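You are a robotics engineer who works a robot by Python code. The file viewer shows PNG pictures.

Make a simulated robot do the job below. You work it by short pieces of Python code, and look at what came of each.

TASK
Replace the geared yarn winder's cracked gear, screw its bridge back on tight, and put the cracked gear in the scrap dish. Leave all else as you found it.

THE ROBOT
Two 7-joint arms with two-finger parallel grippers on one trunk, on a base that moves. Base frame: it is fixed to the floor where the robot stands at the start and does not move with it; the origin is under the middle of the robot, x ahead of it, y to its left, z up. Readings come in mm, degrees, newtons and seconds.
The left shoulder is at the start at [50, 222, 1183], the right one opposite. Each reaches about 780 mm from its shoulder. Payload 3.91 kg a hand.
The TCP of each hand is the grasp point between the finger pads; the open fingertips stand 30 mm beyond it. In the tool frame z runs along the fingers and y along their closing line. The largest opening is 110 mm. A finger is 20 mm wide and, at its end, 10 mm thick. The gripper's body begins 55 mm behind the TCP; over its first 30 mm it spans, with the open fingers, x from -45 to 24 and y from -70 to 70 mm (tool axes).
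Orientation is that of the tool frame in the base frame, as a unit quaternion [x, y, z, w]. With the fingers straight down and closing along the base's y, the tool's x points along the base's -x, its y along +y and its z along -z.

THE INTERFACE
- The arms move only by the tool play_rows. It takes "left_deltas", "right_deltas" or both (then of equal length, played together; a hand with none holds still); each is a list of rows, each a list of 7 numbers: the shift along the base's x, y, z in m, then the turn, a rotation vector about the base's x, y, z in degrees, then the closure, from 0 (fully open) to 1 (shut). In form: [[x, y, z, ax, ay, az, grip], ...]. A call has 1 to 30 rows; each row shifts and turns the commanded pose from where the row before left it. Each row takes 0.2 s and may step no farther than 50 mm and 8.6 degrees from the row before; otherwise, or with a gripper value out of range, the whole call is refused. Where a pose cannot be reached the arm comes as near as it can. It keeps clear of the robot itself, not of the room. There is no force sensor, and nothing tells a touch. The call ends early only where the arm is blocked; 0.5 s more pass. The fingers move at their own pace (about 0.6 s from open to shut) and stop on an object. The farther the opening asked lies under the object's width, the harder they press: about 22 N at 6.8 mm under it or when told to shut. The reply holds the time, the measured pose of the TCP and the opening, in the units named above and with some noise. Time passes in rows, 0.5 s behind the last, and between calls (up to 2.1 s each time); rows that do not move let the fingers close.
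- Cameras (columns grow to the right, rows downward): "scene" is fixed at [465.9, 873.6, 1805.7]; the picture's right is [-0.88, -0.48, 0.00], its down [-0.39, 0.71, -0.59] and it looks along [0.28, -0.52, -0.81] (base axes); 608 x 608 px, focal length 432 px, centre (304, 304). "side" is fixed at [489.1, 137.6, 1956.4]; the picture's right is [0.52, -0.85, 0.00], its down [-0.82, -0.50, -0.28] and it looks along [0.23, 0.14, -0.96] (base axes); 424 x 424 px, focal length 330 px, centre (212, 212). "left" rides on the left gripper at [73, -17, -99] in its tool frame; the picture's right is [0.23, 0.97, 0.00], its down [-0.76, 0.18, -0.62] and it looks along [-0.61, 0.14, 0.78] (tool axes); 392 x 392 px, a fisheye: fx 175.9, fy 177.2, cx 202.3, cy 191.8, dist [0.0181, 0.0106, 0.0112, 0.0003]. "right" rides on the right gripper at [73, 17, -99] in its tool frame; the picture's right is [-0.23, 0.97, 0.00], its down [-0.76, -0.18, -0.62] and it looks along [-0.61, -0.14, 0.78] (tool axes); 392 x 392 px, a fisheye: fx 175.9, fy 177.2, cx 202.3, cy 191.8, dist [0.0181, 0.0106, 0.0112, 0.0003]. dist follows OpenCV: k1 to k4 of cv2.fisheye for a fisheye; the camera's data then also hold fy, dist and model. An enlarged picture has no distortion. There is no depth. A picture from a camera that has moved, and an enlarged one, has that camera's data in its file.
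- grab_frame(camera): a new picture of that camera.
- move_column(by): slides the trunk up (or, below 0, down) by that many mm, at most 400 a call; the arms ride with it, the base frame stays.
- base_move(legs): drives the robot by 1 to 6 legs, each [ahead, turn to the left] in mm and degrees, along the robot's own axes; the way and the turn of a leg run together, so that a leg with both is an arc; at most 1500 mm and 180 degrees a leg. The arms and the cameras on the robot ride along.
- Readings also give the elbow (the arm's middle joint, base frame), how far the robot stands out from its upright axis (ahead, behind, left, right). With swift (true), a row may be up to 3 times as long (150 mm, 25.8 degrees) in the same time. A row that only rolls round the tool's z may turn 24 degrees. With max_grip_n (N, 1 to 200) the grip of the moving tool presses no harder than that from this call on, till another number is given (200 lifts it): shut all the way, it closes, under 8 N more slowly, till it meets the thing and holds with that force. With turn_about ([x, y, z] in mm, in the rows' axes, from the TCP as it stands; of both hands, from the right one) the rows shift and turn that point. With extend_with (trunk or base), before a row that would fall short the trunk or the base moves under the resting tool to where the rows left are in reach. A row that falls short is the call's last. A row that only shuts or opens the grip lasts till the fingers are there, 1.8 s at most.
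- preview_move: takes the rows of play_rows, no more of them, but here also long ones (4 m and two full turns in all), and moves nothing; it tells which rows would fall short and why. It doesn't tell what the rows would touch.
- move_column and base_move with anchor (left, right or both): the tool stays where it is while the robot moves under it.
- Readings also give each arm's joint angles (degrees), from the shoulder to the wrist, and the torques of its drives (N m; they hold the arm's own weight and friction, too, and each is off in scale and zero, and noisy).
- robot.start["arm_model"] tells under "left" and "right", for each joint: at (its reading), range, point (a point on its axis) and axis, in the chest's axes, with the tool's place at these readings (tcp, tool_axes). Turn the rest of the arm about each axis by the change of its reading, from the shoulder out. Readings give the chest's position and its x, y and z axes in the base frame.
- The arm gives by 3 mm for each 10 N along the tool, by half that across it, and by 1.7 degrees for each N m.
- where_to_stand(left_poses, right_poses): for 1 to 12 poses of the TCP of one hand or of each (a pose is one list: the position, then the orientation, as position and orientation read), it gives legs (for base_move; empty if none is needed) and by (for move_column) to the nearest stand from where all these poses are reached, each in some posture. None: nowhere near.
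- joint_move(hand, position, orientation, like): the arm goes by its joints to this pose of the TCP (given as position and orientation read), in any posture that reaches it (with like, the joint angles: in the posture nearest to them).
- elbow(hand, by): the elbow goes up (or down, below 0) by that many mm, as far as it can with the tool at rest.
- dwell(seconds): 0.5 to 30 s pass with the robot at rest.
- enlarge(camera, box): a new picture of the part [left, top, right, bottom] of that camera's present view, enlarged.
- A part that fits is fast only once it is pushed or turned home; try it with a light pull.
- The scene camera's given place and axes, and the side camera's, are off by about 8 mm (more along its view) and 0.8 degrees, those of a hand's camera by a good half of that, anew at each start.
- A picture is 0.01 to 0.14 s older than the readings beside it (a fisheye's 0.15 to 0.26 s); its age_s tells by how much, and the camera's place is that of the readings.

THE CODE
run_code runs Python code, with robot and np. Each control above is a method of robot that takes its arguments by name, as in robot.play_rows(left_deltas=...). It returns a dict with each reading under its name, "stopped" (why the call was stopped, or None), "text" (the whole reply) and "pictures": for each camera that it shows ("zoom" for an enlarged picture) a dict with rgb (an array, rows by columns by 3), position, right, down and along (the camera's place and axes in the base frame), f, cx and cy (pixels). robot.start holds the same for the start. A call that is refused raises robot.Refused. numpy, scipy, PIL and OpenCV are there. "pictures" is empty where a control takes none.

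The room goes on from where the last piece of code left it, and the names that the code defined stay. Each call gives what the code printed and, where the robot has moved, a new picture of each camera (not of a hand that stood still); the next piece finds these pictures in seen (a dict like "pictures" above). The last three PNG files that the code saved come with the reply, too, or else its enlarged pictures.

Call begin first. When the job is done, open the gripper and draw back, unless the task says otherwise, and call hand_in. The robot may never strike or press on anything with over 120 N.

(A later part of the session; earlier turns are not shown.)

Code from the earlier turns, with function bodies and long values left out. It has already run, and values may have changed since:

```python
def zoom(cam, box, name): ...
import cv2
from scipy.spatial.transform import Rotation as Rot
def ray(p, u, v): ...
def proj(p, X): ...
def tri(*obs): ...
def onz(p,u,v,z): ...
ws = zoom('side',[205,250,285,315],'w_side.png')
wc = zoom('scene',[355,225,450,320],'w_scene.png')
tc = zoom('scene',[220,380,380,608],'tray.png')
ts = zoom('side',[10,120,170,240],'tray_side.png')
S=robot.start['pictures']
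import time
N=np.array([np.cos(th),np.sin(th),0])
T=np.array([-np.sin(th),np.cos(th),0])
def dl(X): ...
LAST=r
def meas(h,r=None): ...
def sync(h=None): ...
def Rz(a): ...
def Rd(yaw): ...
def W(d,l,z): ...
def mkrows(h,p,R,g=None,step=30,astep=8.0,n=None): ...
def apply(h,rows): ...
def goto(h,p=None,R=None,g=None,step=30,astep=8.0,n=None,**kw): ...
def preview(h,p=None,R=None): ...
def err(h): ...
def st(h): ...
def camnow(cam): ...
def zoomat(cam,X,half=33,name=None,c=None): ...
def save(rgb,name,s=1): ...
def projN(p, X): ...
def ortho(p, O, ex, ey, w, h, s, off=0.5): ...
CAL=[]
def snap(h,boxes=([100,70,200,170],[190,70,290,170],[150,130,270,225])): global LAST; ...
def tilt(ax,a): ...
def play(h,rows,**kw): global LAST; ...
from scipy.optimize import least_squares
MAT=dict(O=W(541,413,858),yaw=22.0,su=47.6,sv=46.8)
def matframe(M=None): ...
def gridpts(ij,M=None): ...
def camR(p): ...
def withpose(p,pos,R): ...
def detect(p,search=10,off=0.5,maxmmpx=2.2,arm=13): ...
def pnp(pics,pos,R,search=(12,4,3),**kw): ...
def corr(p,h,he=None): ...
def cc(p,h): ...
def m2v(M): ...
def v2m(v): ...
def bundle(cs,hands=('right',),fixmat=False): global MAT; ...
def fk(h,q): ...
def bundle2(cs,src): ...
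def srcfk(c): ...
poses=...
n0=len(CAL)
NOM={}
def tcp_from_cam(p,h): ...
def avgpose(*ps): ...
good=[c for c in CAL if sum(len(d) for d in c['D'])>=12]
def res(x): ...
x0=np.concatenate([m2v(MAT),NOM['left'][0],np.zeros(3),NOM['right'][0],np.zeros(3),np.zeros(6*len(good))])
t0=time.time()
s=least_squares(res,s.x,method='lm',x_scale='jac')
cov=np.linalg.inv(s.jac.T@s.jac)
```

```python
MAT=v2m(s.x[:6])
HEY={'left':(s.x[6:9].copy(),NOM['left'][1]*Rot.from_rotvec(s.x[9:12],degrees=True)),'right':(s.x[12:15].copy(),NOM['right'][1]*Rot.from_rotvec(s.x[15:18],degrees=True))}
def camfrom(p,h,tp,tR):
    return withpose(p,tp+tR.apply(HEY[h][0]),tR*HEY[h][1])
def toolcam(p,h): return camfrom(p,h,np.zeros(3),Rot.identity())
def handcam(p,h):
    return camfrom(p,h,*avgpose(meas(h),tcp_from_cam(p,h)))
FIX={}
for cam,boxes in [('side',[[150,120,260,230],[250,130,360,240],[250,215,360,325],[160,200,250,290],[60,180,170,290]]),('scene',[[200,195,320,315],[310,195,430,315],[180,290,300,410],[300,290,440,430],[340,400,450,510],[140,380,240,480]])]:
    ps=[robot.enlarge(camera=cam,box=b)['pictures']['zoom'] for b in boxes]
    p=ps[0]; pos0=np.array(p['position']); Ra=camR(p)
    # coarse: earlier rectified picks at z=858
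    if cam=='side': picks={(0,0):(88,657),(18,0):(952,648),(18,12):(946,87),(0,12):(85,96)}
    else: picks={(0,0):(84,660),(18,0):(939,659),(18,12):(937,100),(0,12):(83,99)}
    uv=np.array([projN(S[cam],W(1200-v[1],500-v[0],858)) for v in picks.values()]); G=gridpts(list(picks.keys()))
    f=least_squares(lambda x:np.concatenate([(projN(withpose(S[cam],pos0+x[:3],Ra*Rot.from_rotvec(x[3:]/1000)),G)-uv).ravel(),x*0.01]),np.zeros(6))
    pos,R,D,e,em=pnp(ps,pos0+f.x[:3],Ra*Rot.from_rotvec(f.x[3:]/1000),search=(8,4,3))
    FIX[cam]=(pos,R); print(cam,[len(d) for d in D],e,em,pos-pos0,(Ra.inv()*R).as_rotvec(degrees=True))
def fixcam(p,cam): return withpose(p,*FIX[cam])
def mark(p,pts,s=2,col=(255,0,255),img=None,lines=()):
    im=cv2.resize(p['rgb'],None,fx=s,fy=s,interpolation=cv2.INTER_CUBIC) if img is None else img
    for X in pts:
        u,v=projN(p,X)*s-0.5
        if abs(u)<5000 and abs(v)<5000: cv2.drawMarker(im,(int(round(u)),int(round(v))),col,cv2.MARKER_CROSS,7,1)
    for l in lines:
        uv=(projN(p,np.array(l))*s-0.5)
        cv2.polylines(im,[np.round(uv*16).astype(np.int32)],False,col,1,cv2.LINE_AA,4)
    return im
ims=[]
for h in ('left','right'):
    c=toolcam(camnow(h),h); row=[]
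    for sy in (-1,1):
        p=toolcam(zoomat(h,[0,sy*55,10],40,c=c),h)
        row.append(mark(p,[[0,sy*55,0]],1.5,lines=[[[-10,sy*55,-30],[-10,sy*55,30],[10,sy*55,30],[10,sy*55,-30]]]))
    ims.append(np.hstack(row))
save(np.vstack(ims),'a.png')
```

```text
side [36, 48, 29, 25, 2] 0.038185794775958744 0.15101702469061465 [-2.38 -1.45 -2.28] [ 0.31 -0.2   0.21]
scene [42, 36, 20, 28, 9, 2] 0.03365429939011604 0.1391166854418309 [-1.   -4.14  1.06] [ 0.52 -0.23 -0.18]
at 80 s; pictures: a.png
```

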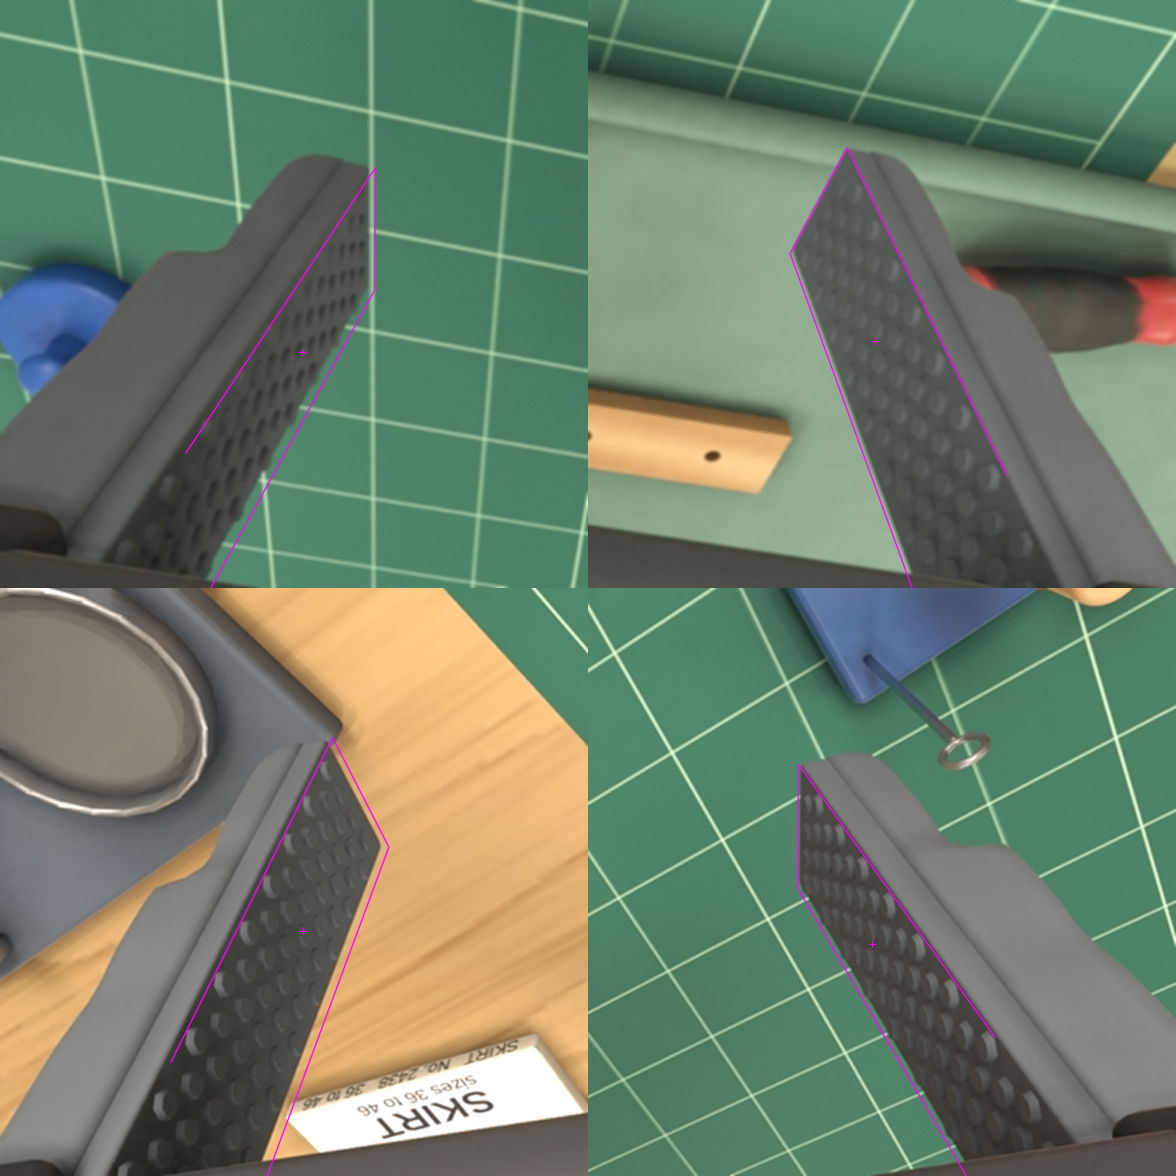

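```python
wc,ws,tc,ts=fixcam(wc,'scene'),fixcam(ws,'side'),fixcam(tc,'scene'),fixcam(ts,'side')
P={}
for n,a,b in [('screwFar',(192,282),(237,141)),('screwNear',(385,287),(231,284)),('axle',(287,290),(233,212)),('spindle top',(308,100),(318,210)),('crank top',(314,418),(86,199)),('eye',(194,78),(386,146)),('base c1',(157,555),(48,111)),('base c2',(432,562),(34,298)),('base c3',(379,201),(373,324)),('base c4',(129,196),(376,134))]:
    X,e=tri((wc,*a),(ws,*b)); P[n]=X; print(n,X,dl(X),e)
for n,a,b in [('hole1',(241,83),(339,223)),('hole2',(230,153),(293,217)),('peg',(121,103),(331,153)),('gear',(234,562),(77,216)),('tip',(385,545),(78,295)),('hanghole',(366,240),(220,288)),('shaft start',(373,375),(153,292)),('end',(362,226),(238,290))]:
    X,e=tri((tc,*a),(ts,*b)); P[n]=X; print(n,X,dl(X),e)
def refine(h):
    # tool pose from the mat grid, blended with the readings
    zs=[robot.enlarge(camera=h,box=list(b))['pictures']['zoom'] for b in ([100,60,205,165],[195,60,300,165],[135,125,265,225])]
    tp,tR=avgpose(meas(h),tcp_from_cam(zs[0],h))
    D=[detect(camfrom(p,h,tp,tR),4) for p in zs]
    def res(x):
        a,b=tp+x[:3],Rot.from_rotvec(x[3:],degrees=True)*tR
        return np.concatenate([((projN(camfrom(p,h,a,b),gridpts(d[:,:2]))-d[:,2:])*300/p['f']).ravel()/0.2 for p,d in zip(zs,D) if len(d)]+[x[:3]/0.6,x[3:]/0.08])
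    s=least_squares(res,np.zeros(6),loss='soft_l1',f_scale=2)
    return tp+s.x[:3],Rot.from_rotvec(s.x[3:],degrees=True)*tR,sum(len(d) for d in D)
def look(h,pts,half=30,ref=True):
    if ref: tp,tR,n=refine(h)
    c=camnow(h)
    if not ref: tp,tR=avgpose(meas(h),tcp_from_cam(c,h)); n=0
    c=camfrom(c,h,tp,tR)
    hs=half if isinstance(half,(list,tuple)) else [half]*len(pts)
    return [camfrom(zoomat(h,X,hf,c=c),h,tp,tR) for X,hf in zip(pts,hs)],(tp,tR,n)
goto('left',W(560,220,1120),Rd(22))
goto('right',W(640,-170,1060),Rd(22))
V1,t1=look('right',[P['screwNear'],P['screwFar'],P['axle'],P['axle']],[22,22,30,70])
print(t1[0],meas('right')[0],t1[2])
save(np.vstack([np.hstack([mark(p,[],1.5) for p in V1[:2]]),np.hstack([mark(p,[],1.5) for p in V1[2:]])]),'a.png')
```

```text
screwFar [643.11 101.46 935.49] [ 634.29 -146.84  935.49] [0.03, 0.03]
screwNear [571.74  65.09 935.2 ] [ 554.49 -153.83  935.2 ] [0.07, 0.07]
axle [607.36  83.53 932.16] [ 594.43 -150.07  932.16] [0.06, 0.06]
spindle top [ 624.26   49.19 1004.31] [ 597.23 -188.24 1004.31] [1.17, 1.17]
crank top [569.44 158.76 952.15] [587.45 -66.11 952.15] [1.02, 1.02]
eye [677.52  31.07 975.91] [ 639.83 -224.99  975.91] [0.4, 0.4]
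base c1 [607.13 206.45 892.5 ] [640.26 -36.02 892.5 ] [0.86, 0.86]
base c2 [508.75 156.94 893.69] [530.5  -45.07 893.69] [0.31, 0.31]
base c3 [597.56 -19.64 894.16] [ 546.7  -242.06  894.16] [0.68, 0.68]
base c4 [696.21  30.68 893.46] [ 657.01 -232.36  893.46] [0.16, 0.16]
hole1 [702.26 569.05 895.41] [864.29 264.54 895.41] [0.3, 0.3]
hole2 [678.58 624.23 897.  ] [863.01 324.57 897.  ] [0.3, 0.3]
peg [777.57 632.69 900.08] [957.96 295.34 900.08] [0.31, 0.31]
gear [533.78 856.3  909.37] [815.69 593.99 909.37] [0.28, 0.28]
tip [451.7  799.17 890.39] [718.18 571.77 890.39] [0.24, 0.24]
hanghole [550.86 637.04 917.76] [749.39 384.3  917.76] [0.18, 0.18]
shaft start [504.6  713.35 902.58] [735.08 472.38 902.58] [0.4, 0.4]
end [560.83 624.61 899.85] [753.98 369.04 899.85] [0.94, 0.94]
[ 660.13   78.12 1062.85] [ 659.1   82.  1060. ] 6
at 83 s; pictures: scene, right, left, side, a.png
```

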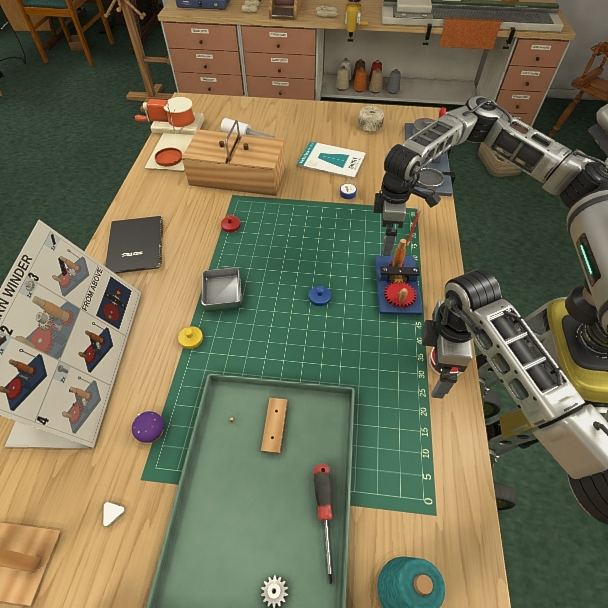

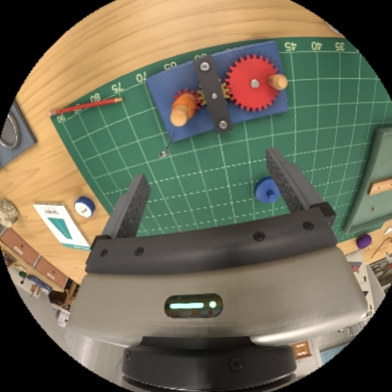

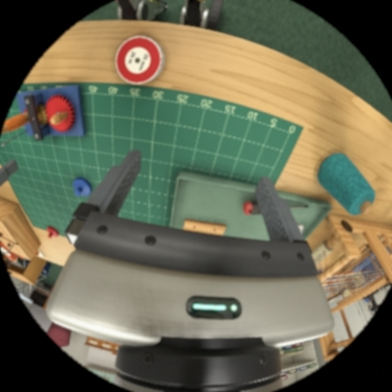

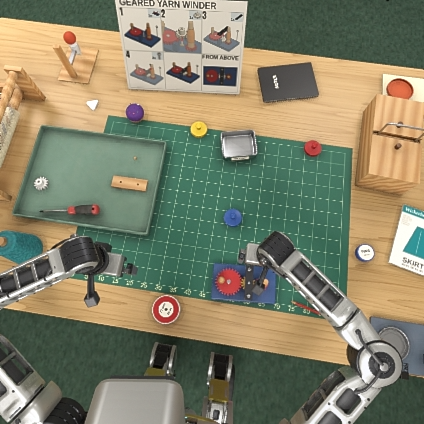

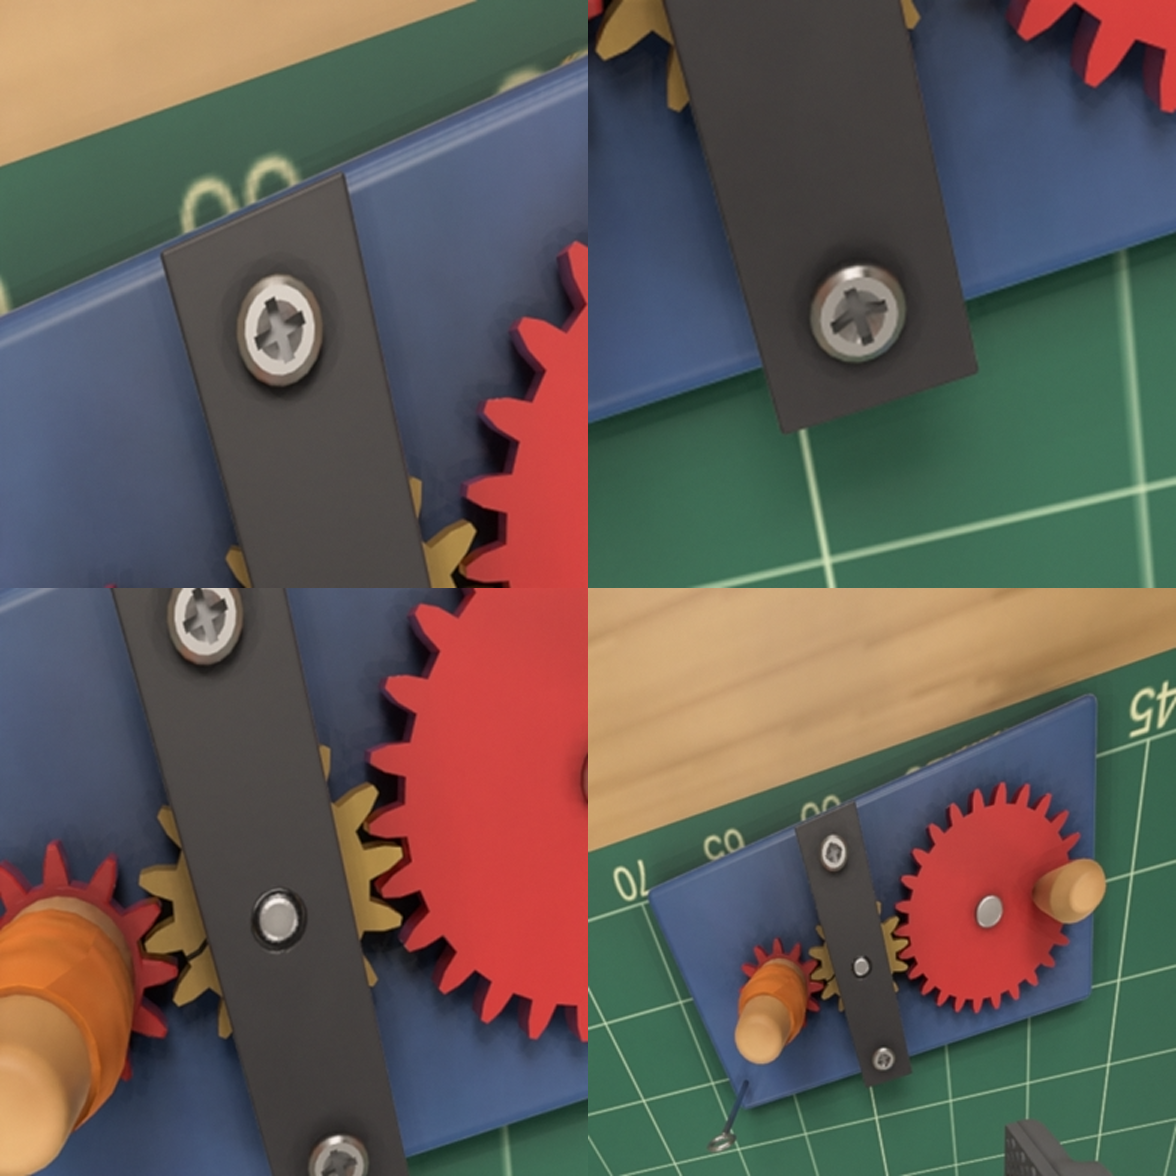

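```python
def dwell(t=0.5):
    global LAST
    LAST=robot.dwell(seconds=t); return LAST
dwell(); st('right')
WA=27.0; EX=np.array([np.cos(np.radians(WA)),np.sin(np.radians(WA)),0]); EY=np.array([-EX[1],EX[0],0]); EZ=np.array([0,0,1.])
AX=np.array([607.4,83.4,0])
def WF(a,b,z): return AX+a*EX+b*EY+z*EZ
def wf(X): return np.array([(X-AX)@EX,(X-AX)@EY,X[2]])
def topview(p,C,half,s,grid=5,ex=None,ey=None):
    # picture: right = -EY, up = +EX
    ex=-EY if ex is None else ex; ey=-EX if ey is None else ey
    im=ortho(p,C-ex*half-ey*half,ex,ey,2*half,2*half,s).copy()
    if grid:
        ov=im.copy()
        for k in np.arange(-int(half/grid),int(half/grid)+1):
            c=int(round((half+k*grid)*s)); col=(255,0,255) if k==0 else (0,255,255)
            cv2.line(ov,(c,0),(c,im.shape[0]),col,1); cv2.line(ov,(0,c),(im.shape[1],c),col,1)
        im=cv2.addWeighted(ov,0.35,im,0.65,0)
    return im
V1,t1=look('right',[P['screwNear'],P['screwFar'],P['axle'],P['axle']],[22,22,30,70])
print(t1[0],meas('right')[0],t1[2])
save(np.vstack([np.hstack([topview(V1[0],WF(-40,0,935.3),16,16),topview(V1[1],WF(40,0,935.3),16,16)]),np.hstack([topview(V1[2],WF(0,0,932),32,8),topview(V1[3],WF(0,20,905),128,2,20)])]),'a.png')
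```

```text
right pos [ 659.   82. 1060.] dl [ 641.73 -170.84 1060.  ] err [ 1.92 -0.13  0.  ] [-0.13  0.09 -0.21] open 110.0 q [102.0, 38.2, -94.1, 92.0, -80.5, 93.3, -126.1] tq [12.75, 0.25, 6.35, 0.47, 0.13, 0.08, 0.18]
[ 660.34   82.77 1060.11] [ 659.   82. 1060.] 36
at 84 s; pictures: scene, side, a.png
```

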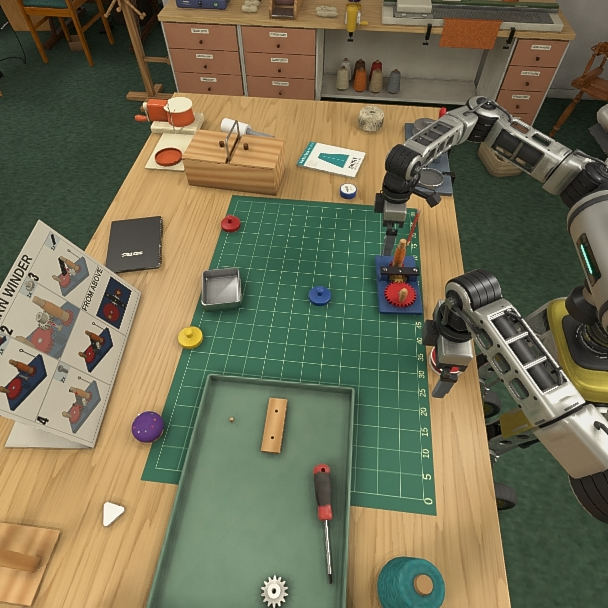

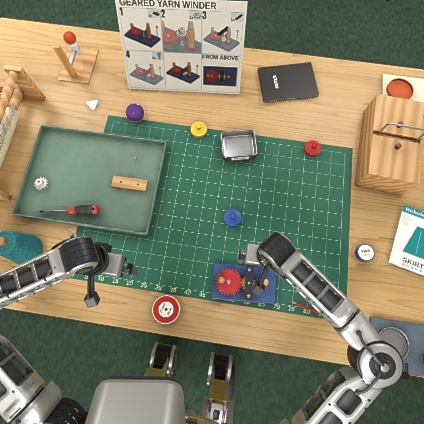

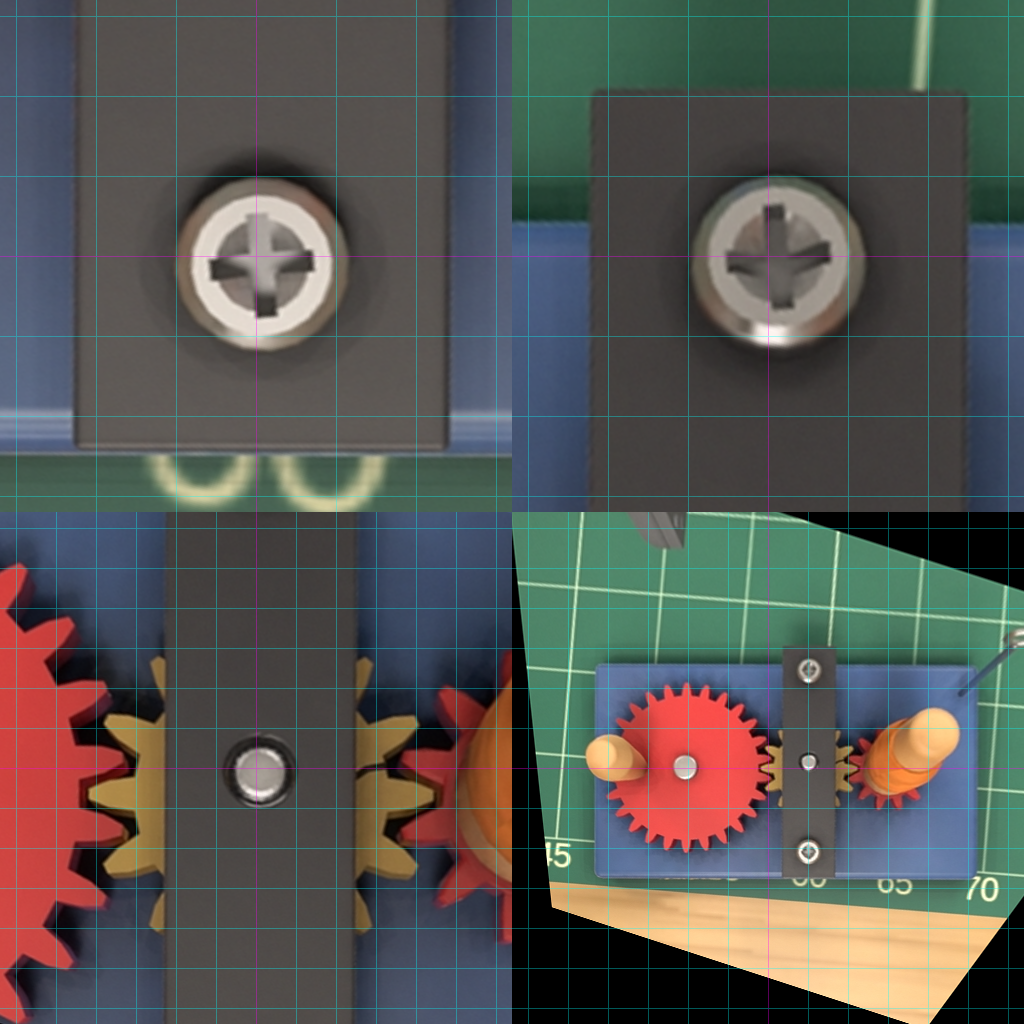

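```python
def Rcam(h,campos,target,roll=0):
    pass
goto('right',W(740,-130,1060),Rd(-60))
goto('right',W(730,-130,985),Rd(-130))
dwell(); st('right')
V2,t2=look('right',[P['screwNear'],P['screwFar'],WF(0,0,915),WF(0,0,915)],[18,18,30,70])
print(t2[0],meas('right')[0],t2[2],wf(V2[0]['position']))
save(np.vstack([np.hstack([mark(p,[],1.5) for p in V2[:2]]),np.hstack([mark(p,[],1.5) for p in V2[2:]])]),'a.png')
sc=fixcam(zoomat('scene',WF(0,0,915),22,c=fixcam(camnow('scene'),'scene')),'scene')
save(topview(sc,WF(0,12,915),56,9,5,ex=-EX,ey=-EZ),'b.png')
```

```text
right pos [727.5 153.  985.3] dl [ 731.84 -130.67  985.3 ] err [1.96 0.07 0.3 ] [ 0.16  0.2  -0.2 ] open 110.0 q [95.3, 19.6, -102.3, 61.3, -80.4, 83.2, 12.8] tq [15.28, -0.74, 5.79, 0.18, 0.07, 0.09, 0.11]
[728.07 152.55 985.46] [727.5 153.  985.3] 17 [ 218.3    23.02 1088.84]
at 89 s; pictures: scene, right, side, a.png, b.png
```

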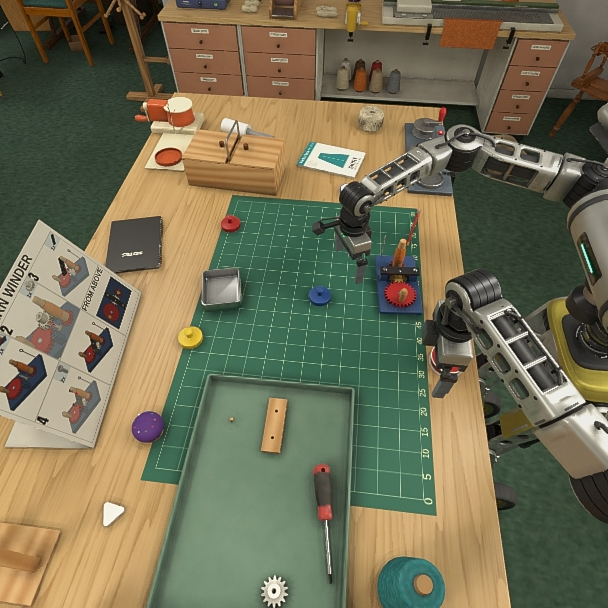

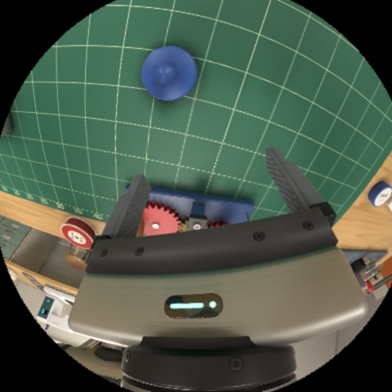

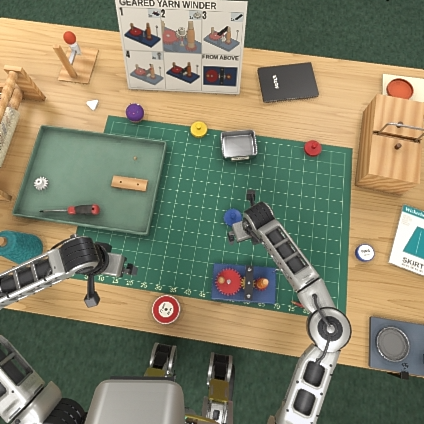

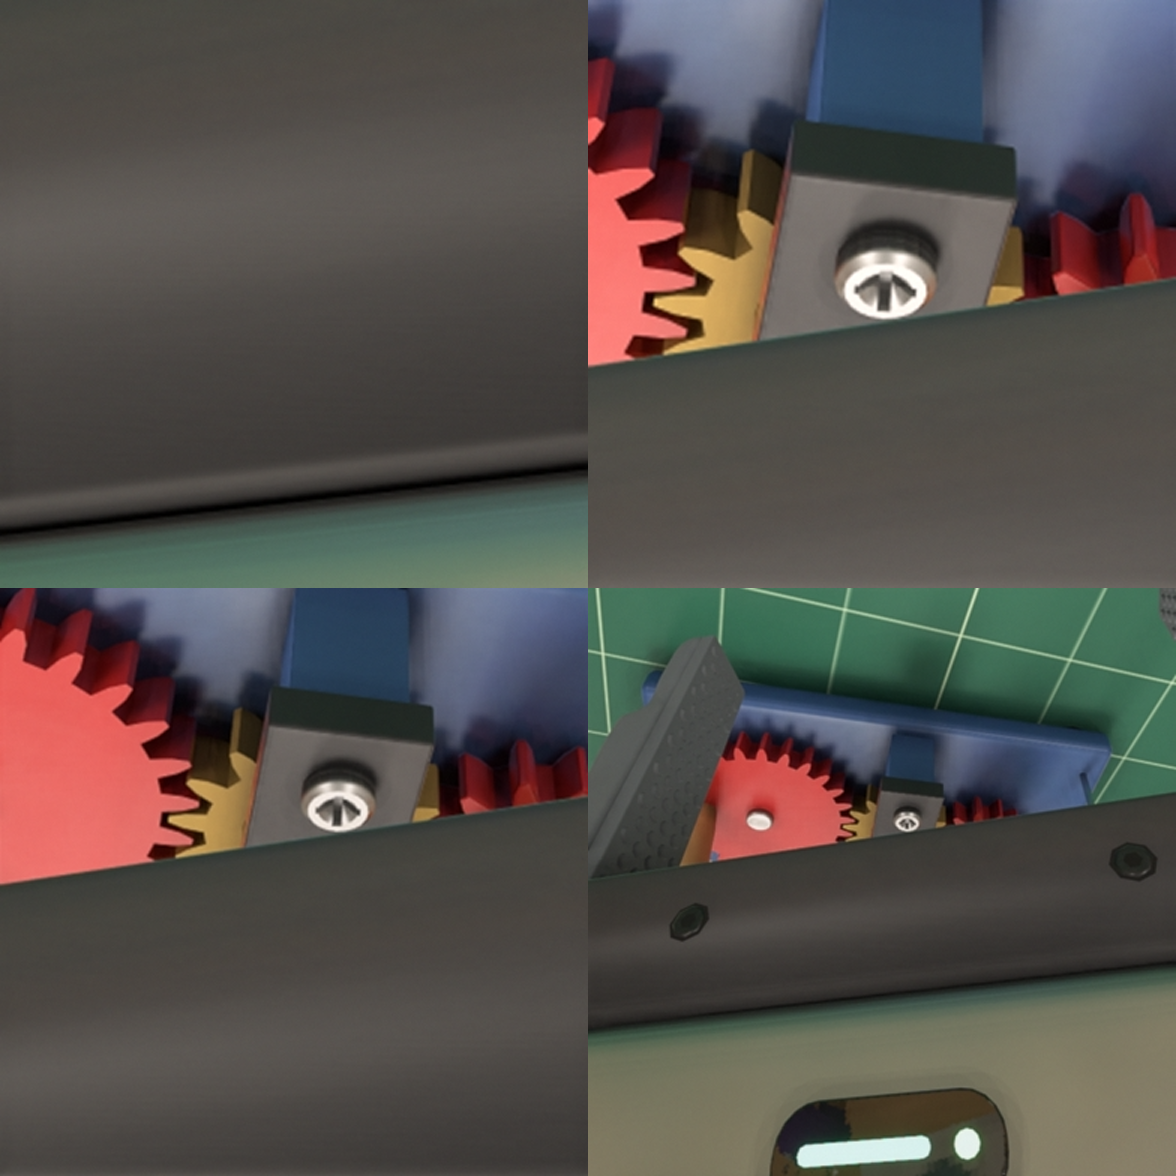

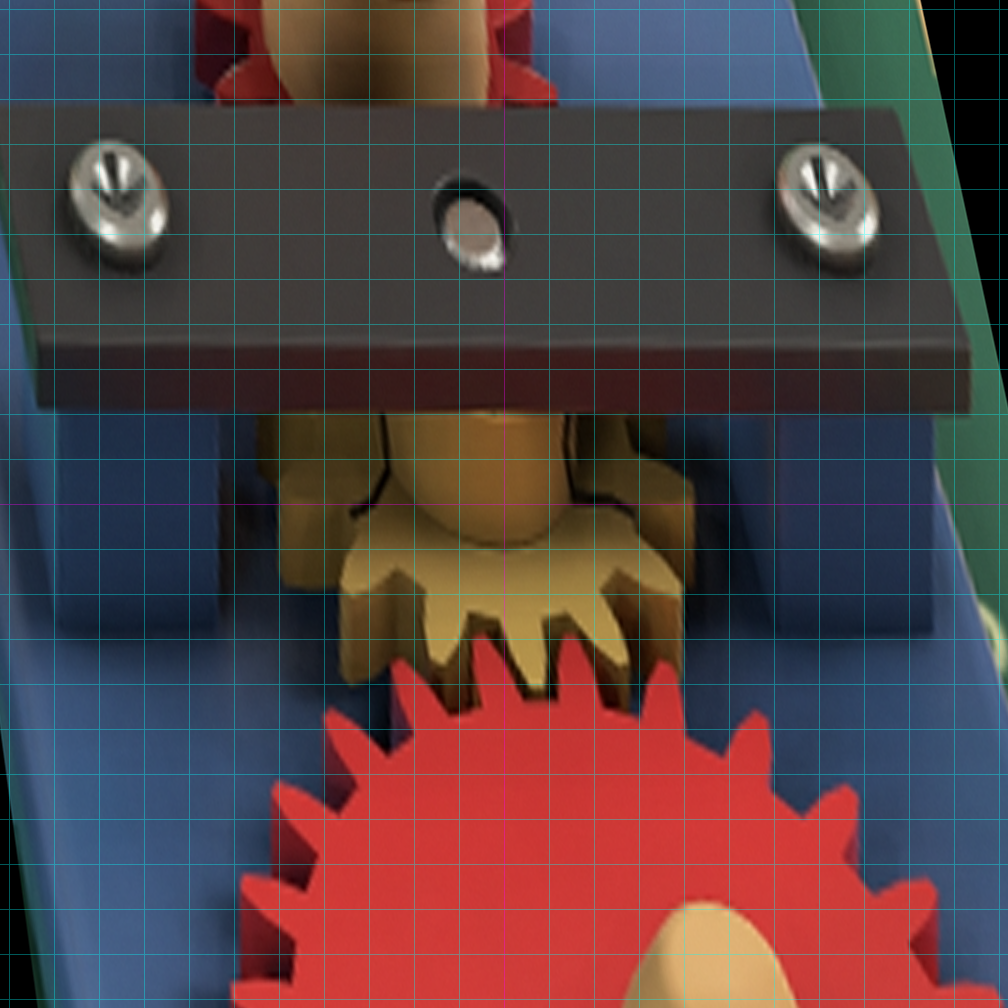

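```python
def tv2px(p,C,half,s,u,v,ex=None,ey=None):
    ex=-EY if ex is None else ex; ey=-EX if ey is None else ey
    return projN(p,C+ex*(u/s-half)+ey*(v/s-half))
a=tv2px(V1[1],WF(40,0,935.3),16,16,778-512,256.5)
X,e=tri((V1[1],*a),(V2[1],(885.5-588)/1.5,291/1.5),(sc,*tv2px(sc,WF(0,12,915),56,9,115,181,-EX,-EZ))); print('far',wf(X),e)
a=tv2px(V1[0],WF(-40,0,935.3),16,16,262,265)
X,e=tri((V1[0],*a),(sc,*tv2px(sc,WF(0,12,915),56,9,825,184,-EX,-EZ))); print('near',wf(X),e)
X,e=tri((V1[1],*tv2px(V1[1],WF(40,0,935.3),16,16,592-512,91)),(V2[1],(790-588)/1.5,172/1.5),(sc,*tv2px(sc,WF(0,12,915),56,9,37,343,-EX,-EZ))); print('corner',wf(X),e)
X,e=tri((V1[1],*tv2px(V1[1],WF(40,0,935.3),16,16,968-512,91)),(V2[1],(1015-588)/1.5,198/1.5)); print('corner',wf(X),e)
X,e=tri((V1[2],*tv2px(V1[2],WF(0,0,932),32,8,89,794-512)),(V2[1],(654-588)/1.5,302/1.5),(sc,*tv2px(sc,WF(0,12,915),56,9,537,688,-EX,-EZ))); print('tooth',wf(X),e)
X,e=tri((V1[2],*tv2px(V1[2],WF(0,0,932),32,8,259,772-512)),(sc,*tv2px(sc,WF(0,12,915),56,9,470,225,-EX,-EZ))); print('axle',wf(X),e)
X,e=tri((V1[3],*tv2px(V1[3],WF(0,20,905),128,2,685-512,767-512)),(V2[3],(760-588)/1.5,(821-588)/1.5)); print('big axle',wf(X),e)
goto('right',W(730,-110,1060),Rd(-130)); goto('right',W(730,-90,1060),tilt(T,-30)*Rd(10)); dwell()
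Z,t=look('right',[W(1030,-65,900)],[25],ref=False); save(Z[0]['rgb'],'a.png',2)
goto('left',W(690,400,1050),Rd(22)); dwell(); st('left')
Z,t=look('left',[W(740,450,900),W(720,560,890),P['gear'],W(864,295,895)],[55,22,22,35],ref=True)
print(t[0],t[2])
save(np.vstack([np.hstack([mark(p,[],1.5) for p in Z[:2]]),np.hstack([mark(p,[],1.5) for p in Z[2:]])]),'b.png')
```

```text
far [ 39.84  -0.67 936.38] [0.2, 0.07, 0.24]
near [-40.3   -0.45 936.34] [0.23, 0.23]
corner [ 51.54  11.25 932.1 ] [0.11, 0.13, 0.18]
corner [ 51.48 -12.5  931.93] [0.16, 0.16]
tooth [ -0.33  23.25 908.24] [0.11, 0.09, 0.16]
axle [ -0.22  -0.47 931.6 ] [0.25, 0.25]
big axle [ -0.21  59.91 910.91] [0.14, 0.14]
left pos [ 488.9  627.7 1051.4] dl [ 688.44  398.85 1051.4 ] err [-1.01 -1.65  1.4 ] [-0.    0.    0.01] open 110.0 q [103.1, 53.3, -100.2, 68.0, 97.1, -93.1, 14.0] tq [16.99, -1.26, 4.3, -0.42, 0.04, 0.13, 0.02]
[ 488.33  626.7  1050.2 ] 5
at 97 s; pictures: scene, right, left, side, a.png, b.png
```

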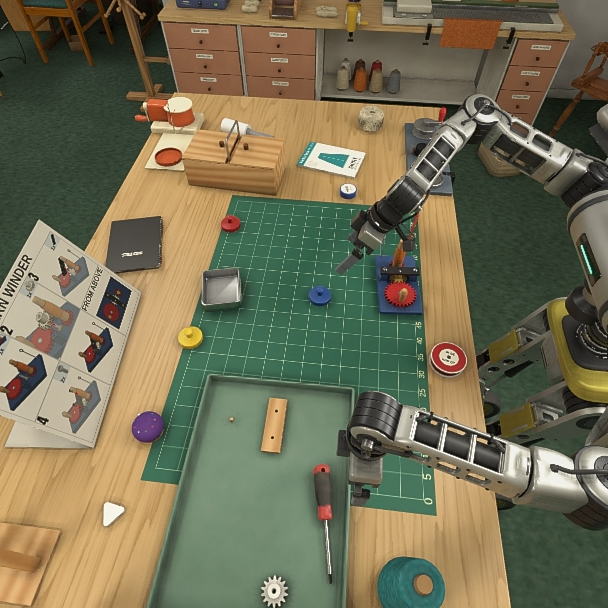

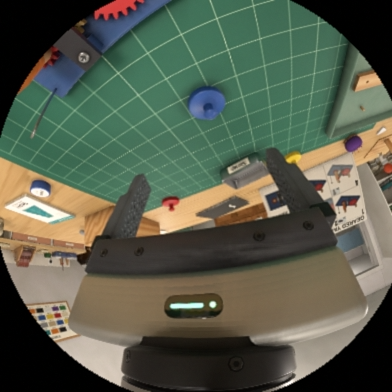

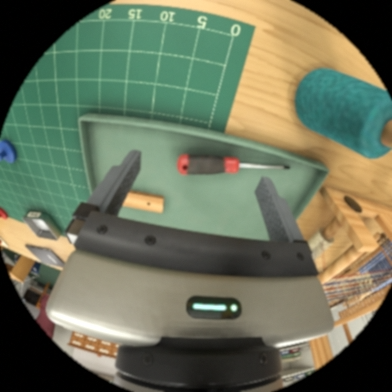

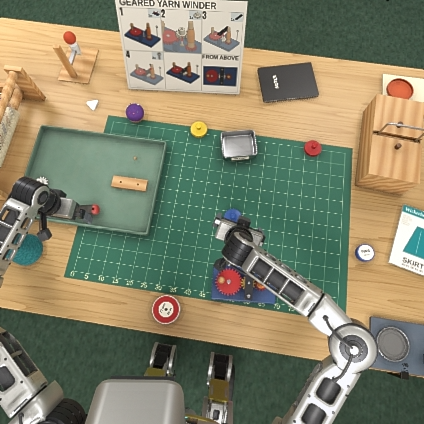

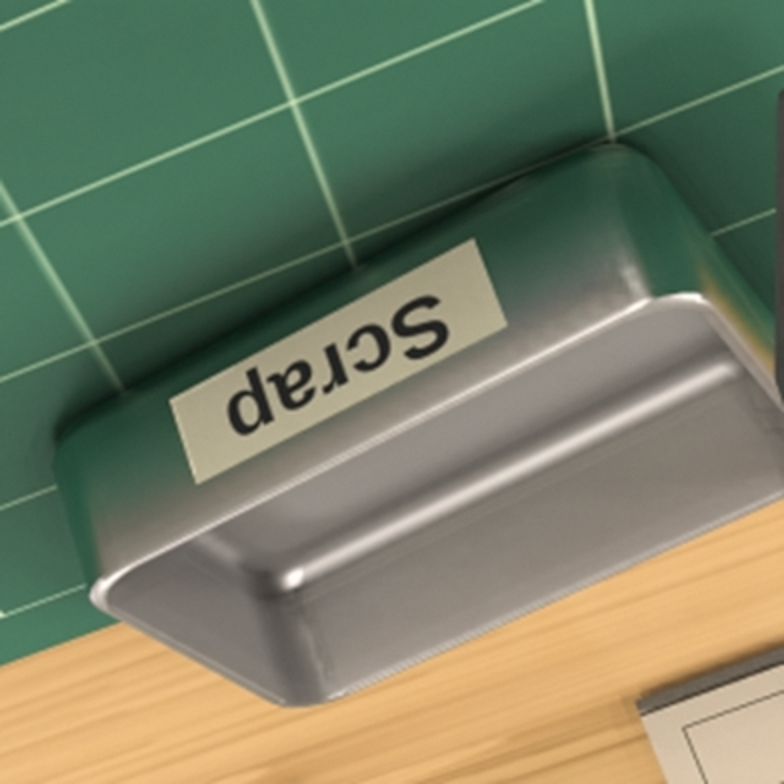

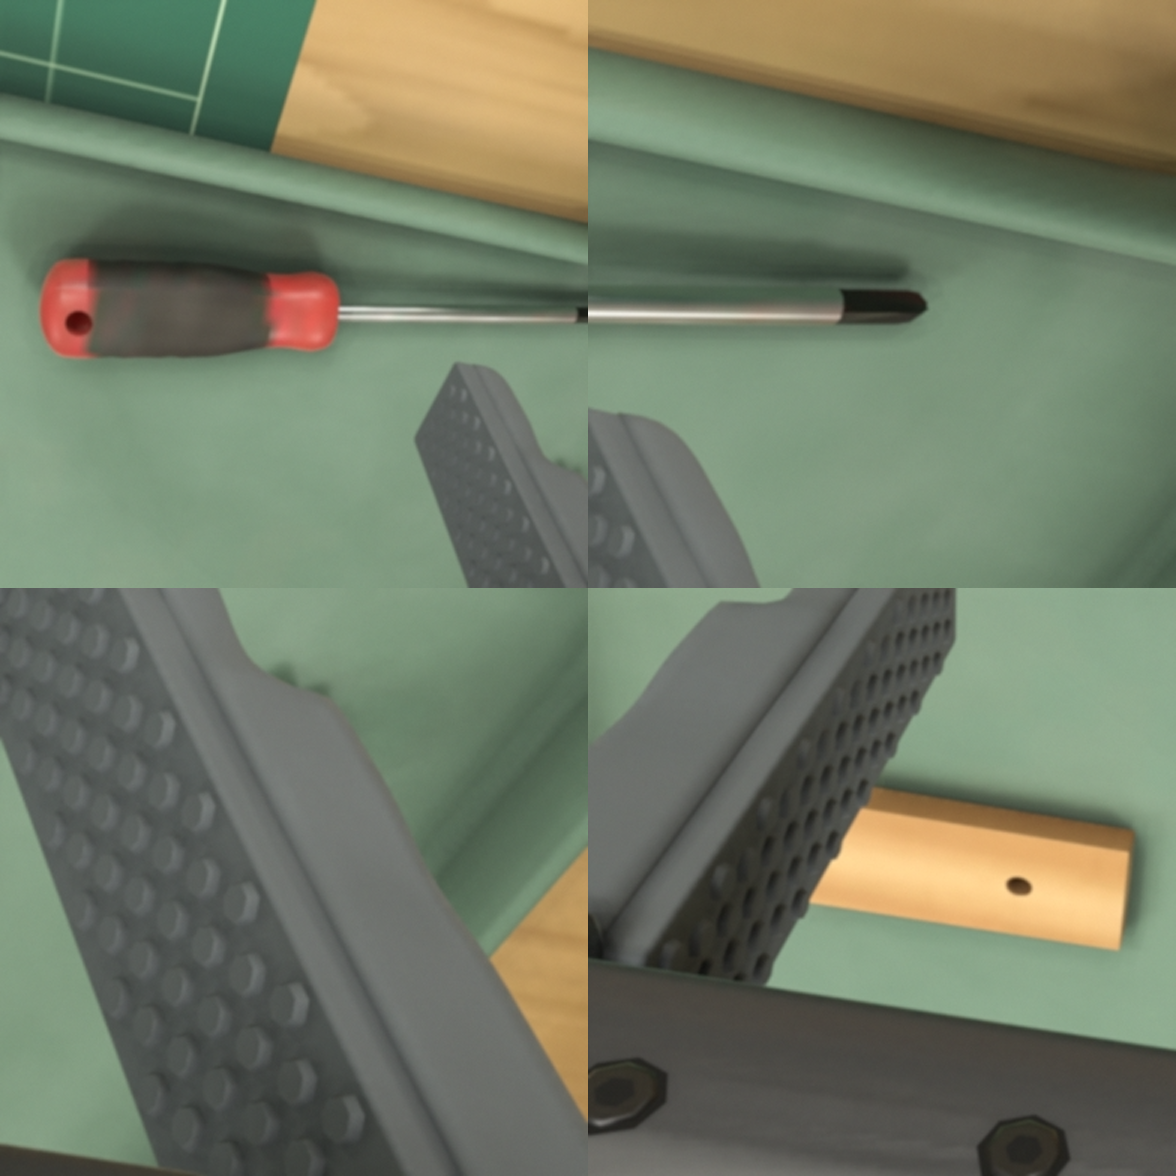

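```python
AX=AX+EX*(-0.25)+EY*(-0.5)
ZL=Z
Xe,e=tri((Z[0],41/1.5,308/1.5),(ts,238,290)); print('butt',dl(Xe),e)
Xs,e=tri((Z[0],339/1.5,314/1.5),(tc,373,375)); print('shaft',dl(Xs),e)
Xt,e=tri((Z[1],(927-588)/1.5,306/1.5),(tc,385,545),(ts,78,295)); print('tip',dl(Xt),e)
Xb,e=tri((Z[1],(841-588)/1.5,307/1.5),(tc,383.5,517)); print('black',dl(Xb),e)
goto('left',W(560,220,1130),Rd(22)); goto('right',W(560,-260,1130),Rd(0)); dwell()
cs=fixcam(camnow('scene'),'scene'); cd=fixcam(camnow('side'),'side')
a=fixcam(zoomat('scene',W(735,470,900),70,c=cs),'scene'); b=fixcam(zoomat('side',W(735,470,900),42,c=cd),'side')
save(np.hstack([topview(a,W(735,470,901),120,3,10,ex=-T,ey=-N),topview(b,W(735,470,901),120,3,10,ex=-T,ey=-N)]),'a.png')
a2=fixcam(zoomat('scene',P['gear'],25,c=cs),'scene'); b2=fixcam(zoomat('side',P['gear'],20,c=cd),'side')
save(np.hstack([topview(a2,W(815.7,594,895),40,8,10,ex=-T,ey=-N),topview(b2,W(815.7,594,895),40,8,10,ex=-T,ey=-N)]),'b.png')
```

```text
butt [755.91 369.95 898.45] [0.85, 0.85]
shaft [735.26 471.72 898.93] [0.16, 0.16]
tip [717.96 571.95 889.82] [0.53, 0.14, 0.55]
black [720.09 556.42 892.17] [0.33, 0.33]
at 102 s; pictures: scene, right, left, side, a.png, b.png
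```

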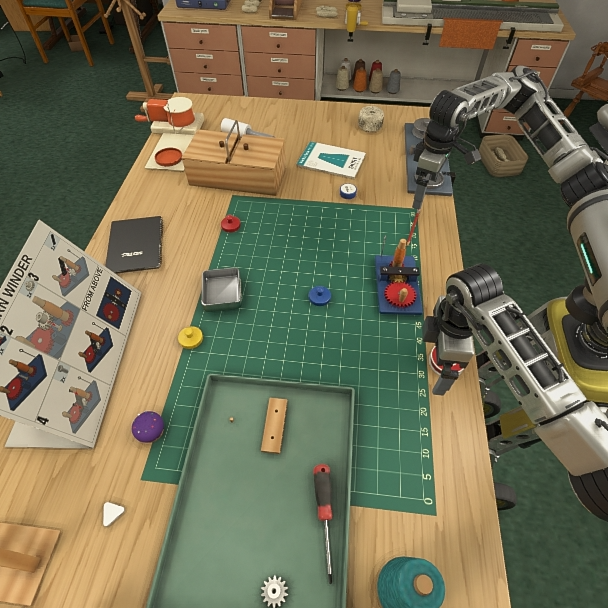

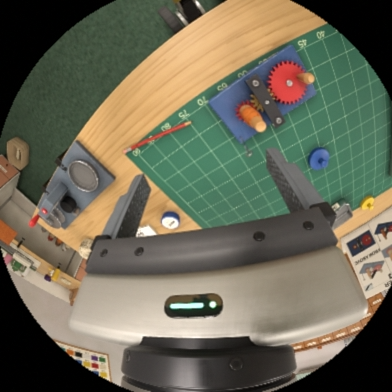

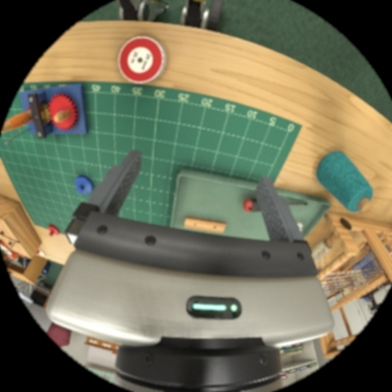

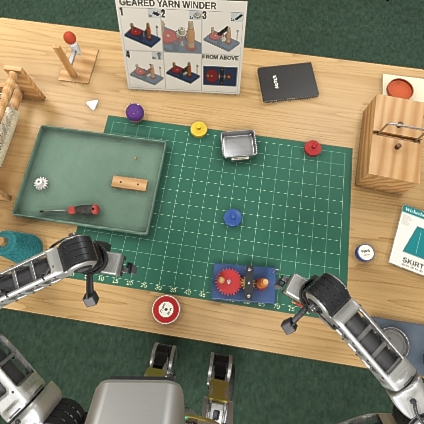

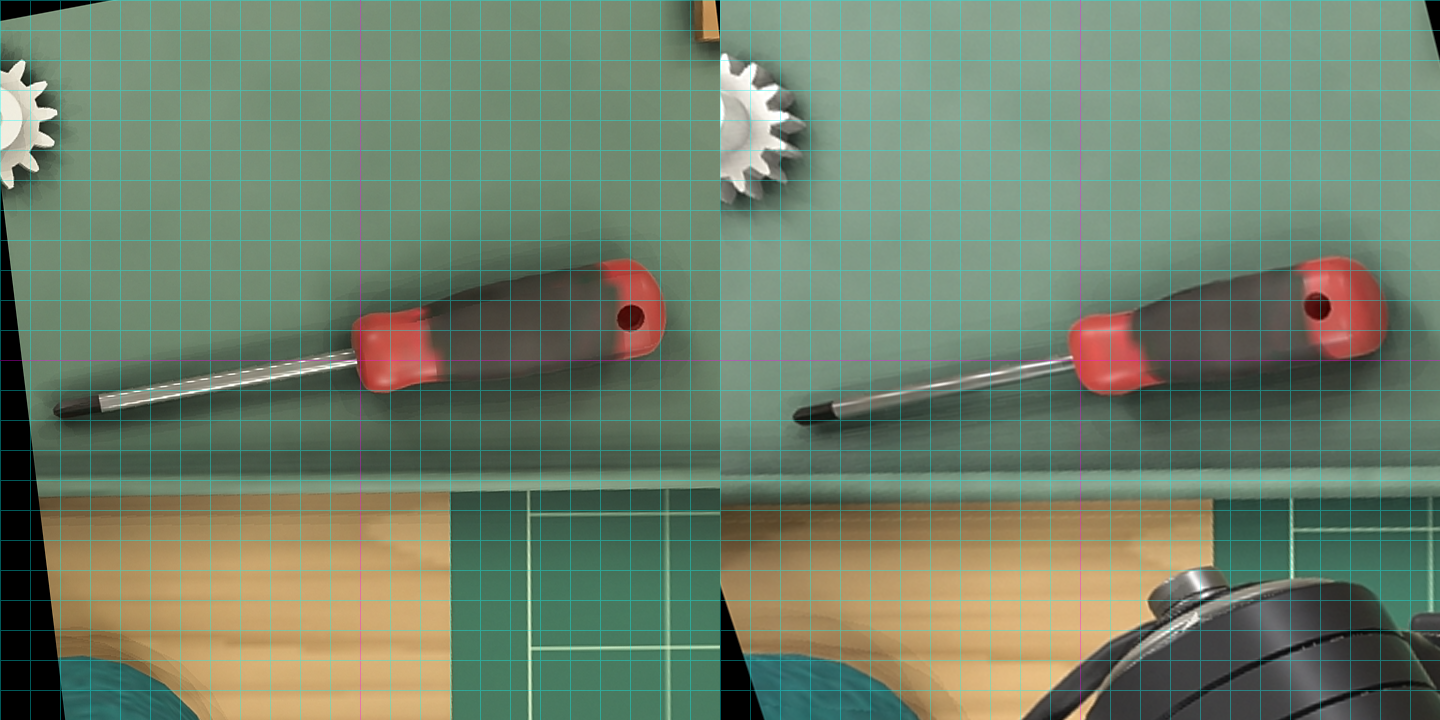

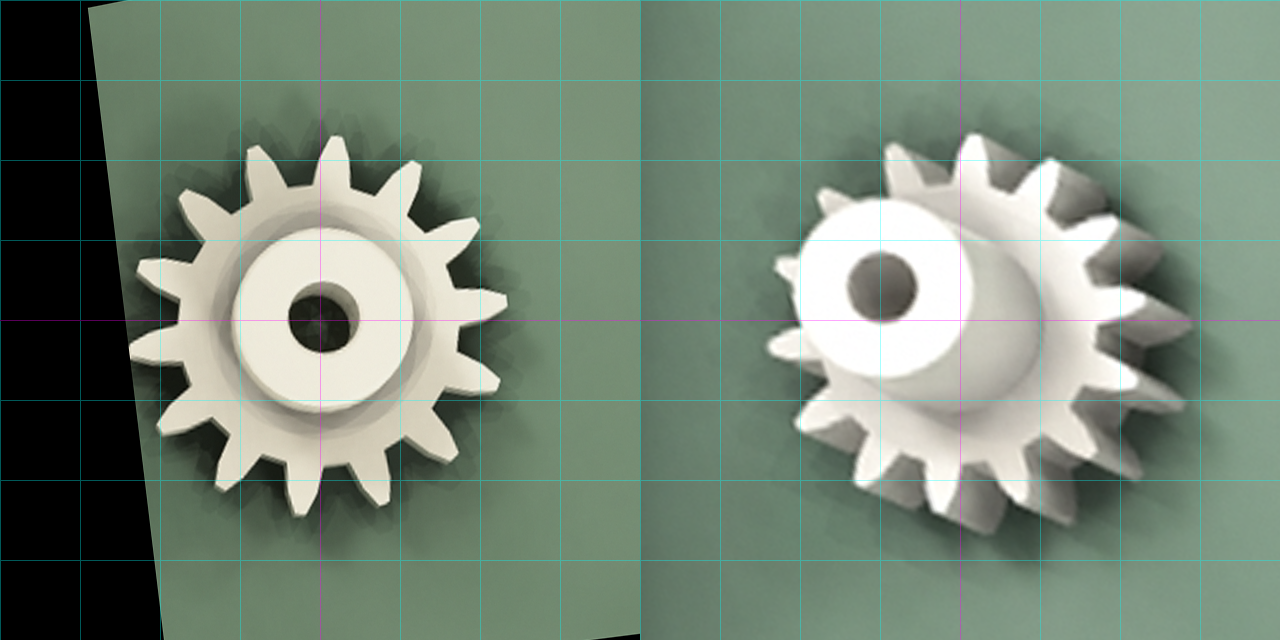

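```python
def PQ(p,R): return list(map(float,p))+list(map(float,R.as_quat()))
def wts(**kw):
    r=robot.where_to_stand(**kw); 
    if r['legs'] is None: print('none'); return r
    x,y,hd=LAST['robot x, y, heading']
    for a,t in r['legs']:
        x+=a*np.cos(np.radians(hd+t/2)); y+=a*np.sin(np.radians(hd+t/2)); hd+=t
    print(r['legs'],r['by'],'-> dl',dl(np.array([x,y,0])),'rel heading',hd-22); return r
kn=W(737.5,460,915)
wts(left_poses=[PQ(kn,Rd(-58))])
wts(left_poses=[PQ(kn,Rd(-58)),PQ(W(815.7,594,927),Rd(-58))])
wts(left_poses=[PQ(kn,Rd(-58)),PQ(W(815.7,594,927),Rd(-58)),PQ(W(815.7,594,1050),Rd(-58))])
for a in (15,30,45,60):
    print(a); wts(left_poses=[PQ(W(1060,-75,930),tilt(T,-a)*Rd(22))]); wts(right_poses=[PQ(W(1060,-75,930),tilt(T,-a)*Rd(22))])
print(preview('left',kn,Rd(-58)))
```

```text
[[0.0, -90.0], [-75.0, 0.0], [0.0, 60.0]] -100.0 -> dl [167.21  77.28   0.  ] rel heading -29.900000000000006
[[0.0, -90.0], [-375.0, 0.0], [0.0, 30.0]] 0.0 -> dl [166.68 377.28   0.  ] rel heading -59.900000000000006
[[0.0, -90.0], [-375.0, 0.0], [0.0, 30.0]] 0.0 -> dl [166.68 377.28   0.  ] rel heading -59.900000000000006
15
none
none
30
none
none
45
[[0.0, -90.0], [-75.0, 0.0]] -100.0 -> dl [167.21  77.28   0.  ] rel heading -89.9
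[[0.0, -90.0], [-75.0, 0.0], [0.0, 150.0]] -100.0 -> dl [167.21  77.28   0.  ] rel heading 60.099999999999994
60
[[0.0, -90.0], [-75.0, 0.0]] -100.0 -> dl [167.21  77.28   0.  ] rel heading -89.9
[[0.0, -90.0], [-75.0, 0.0], [0.0, 150.0]] -100.0 -> dl [167.21  77.28   0.  ] rel heading 60.099999999999994
every row is in reach
at 102 s; pictures: scene, side
```

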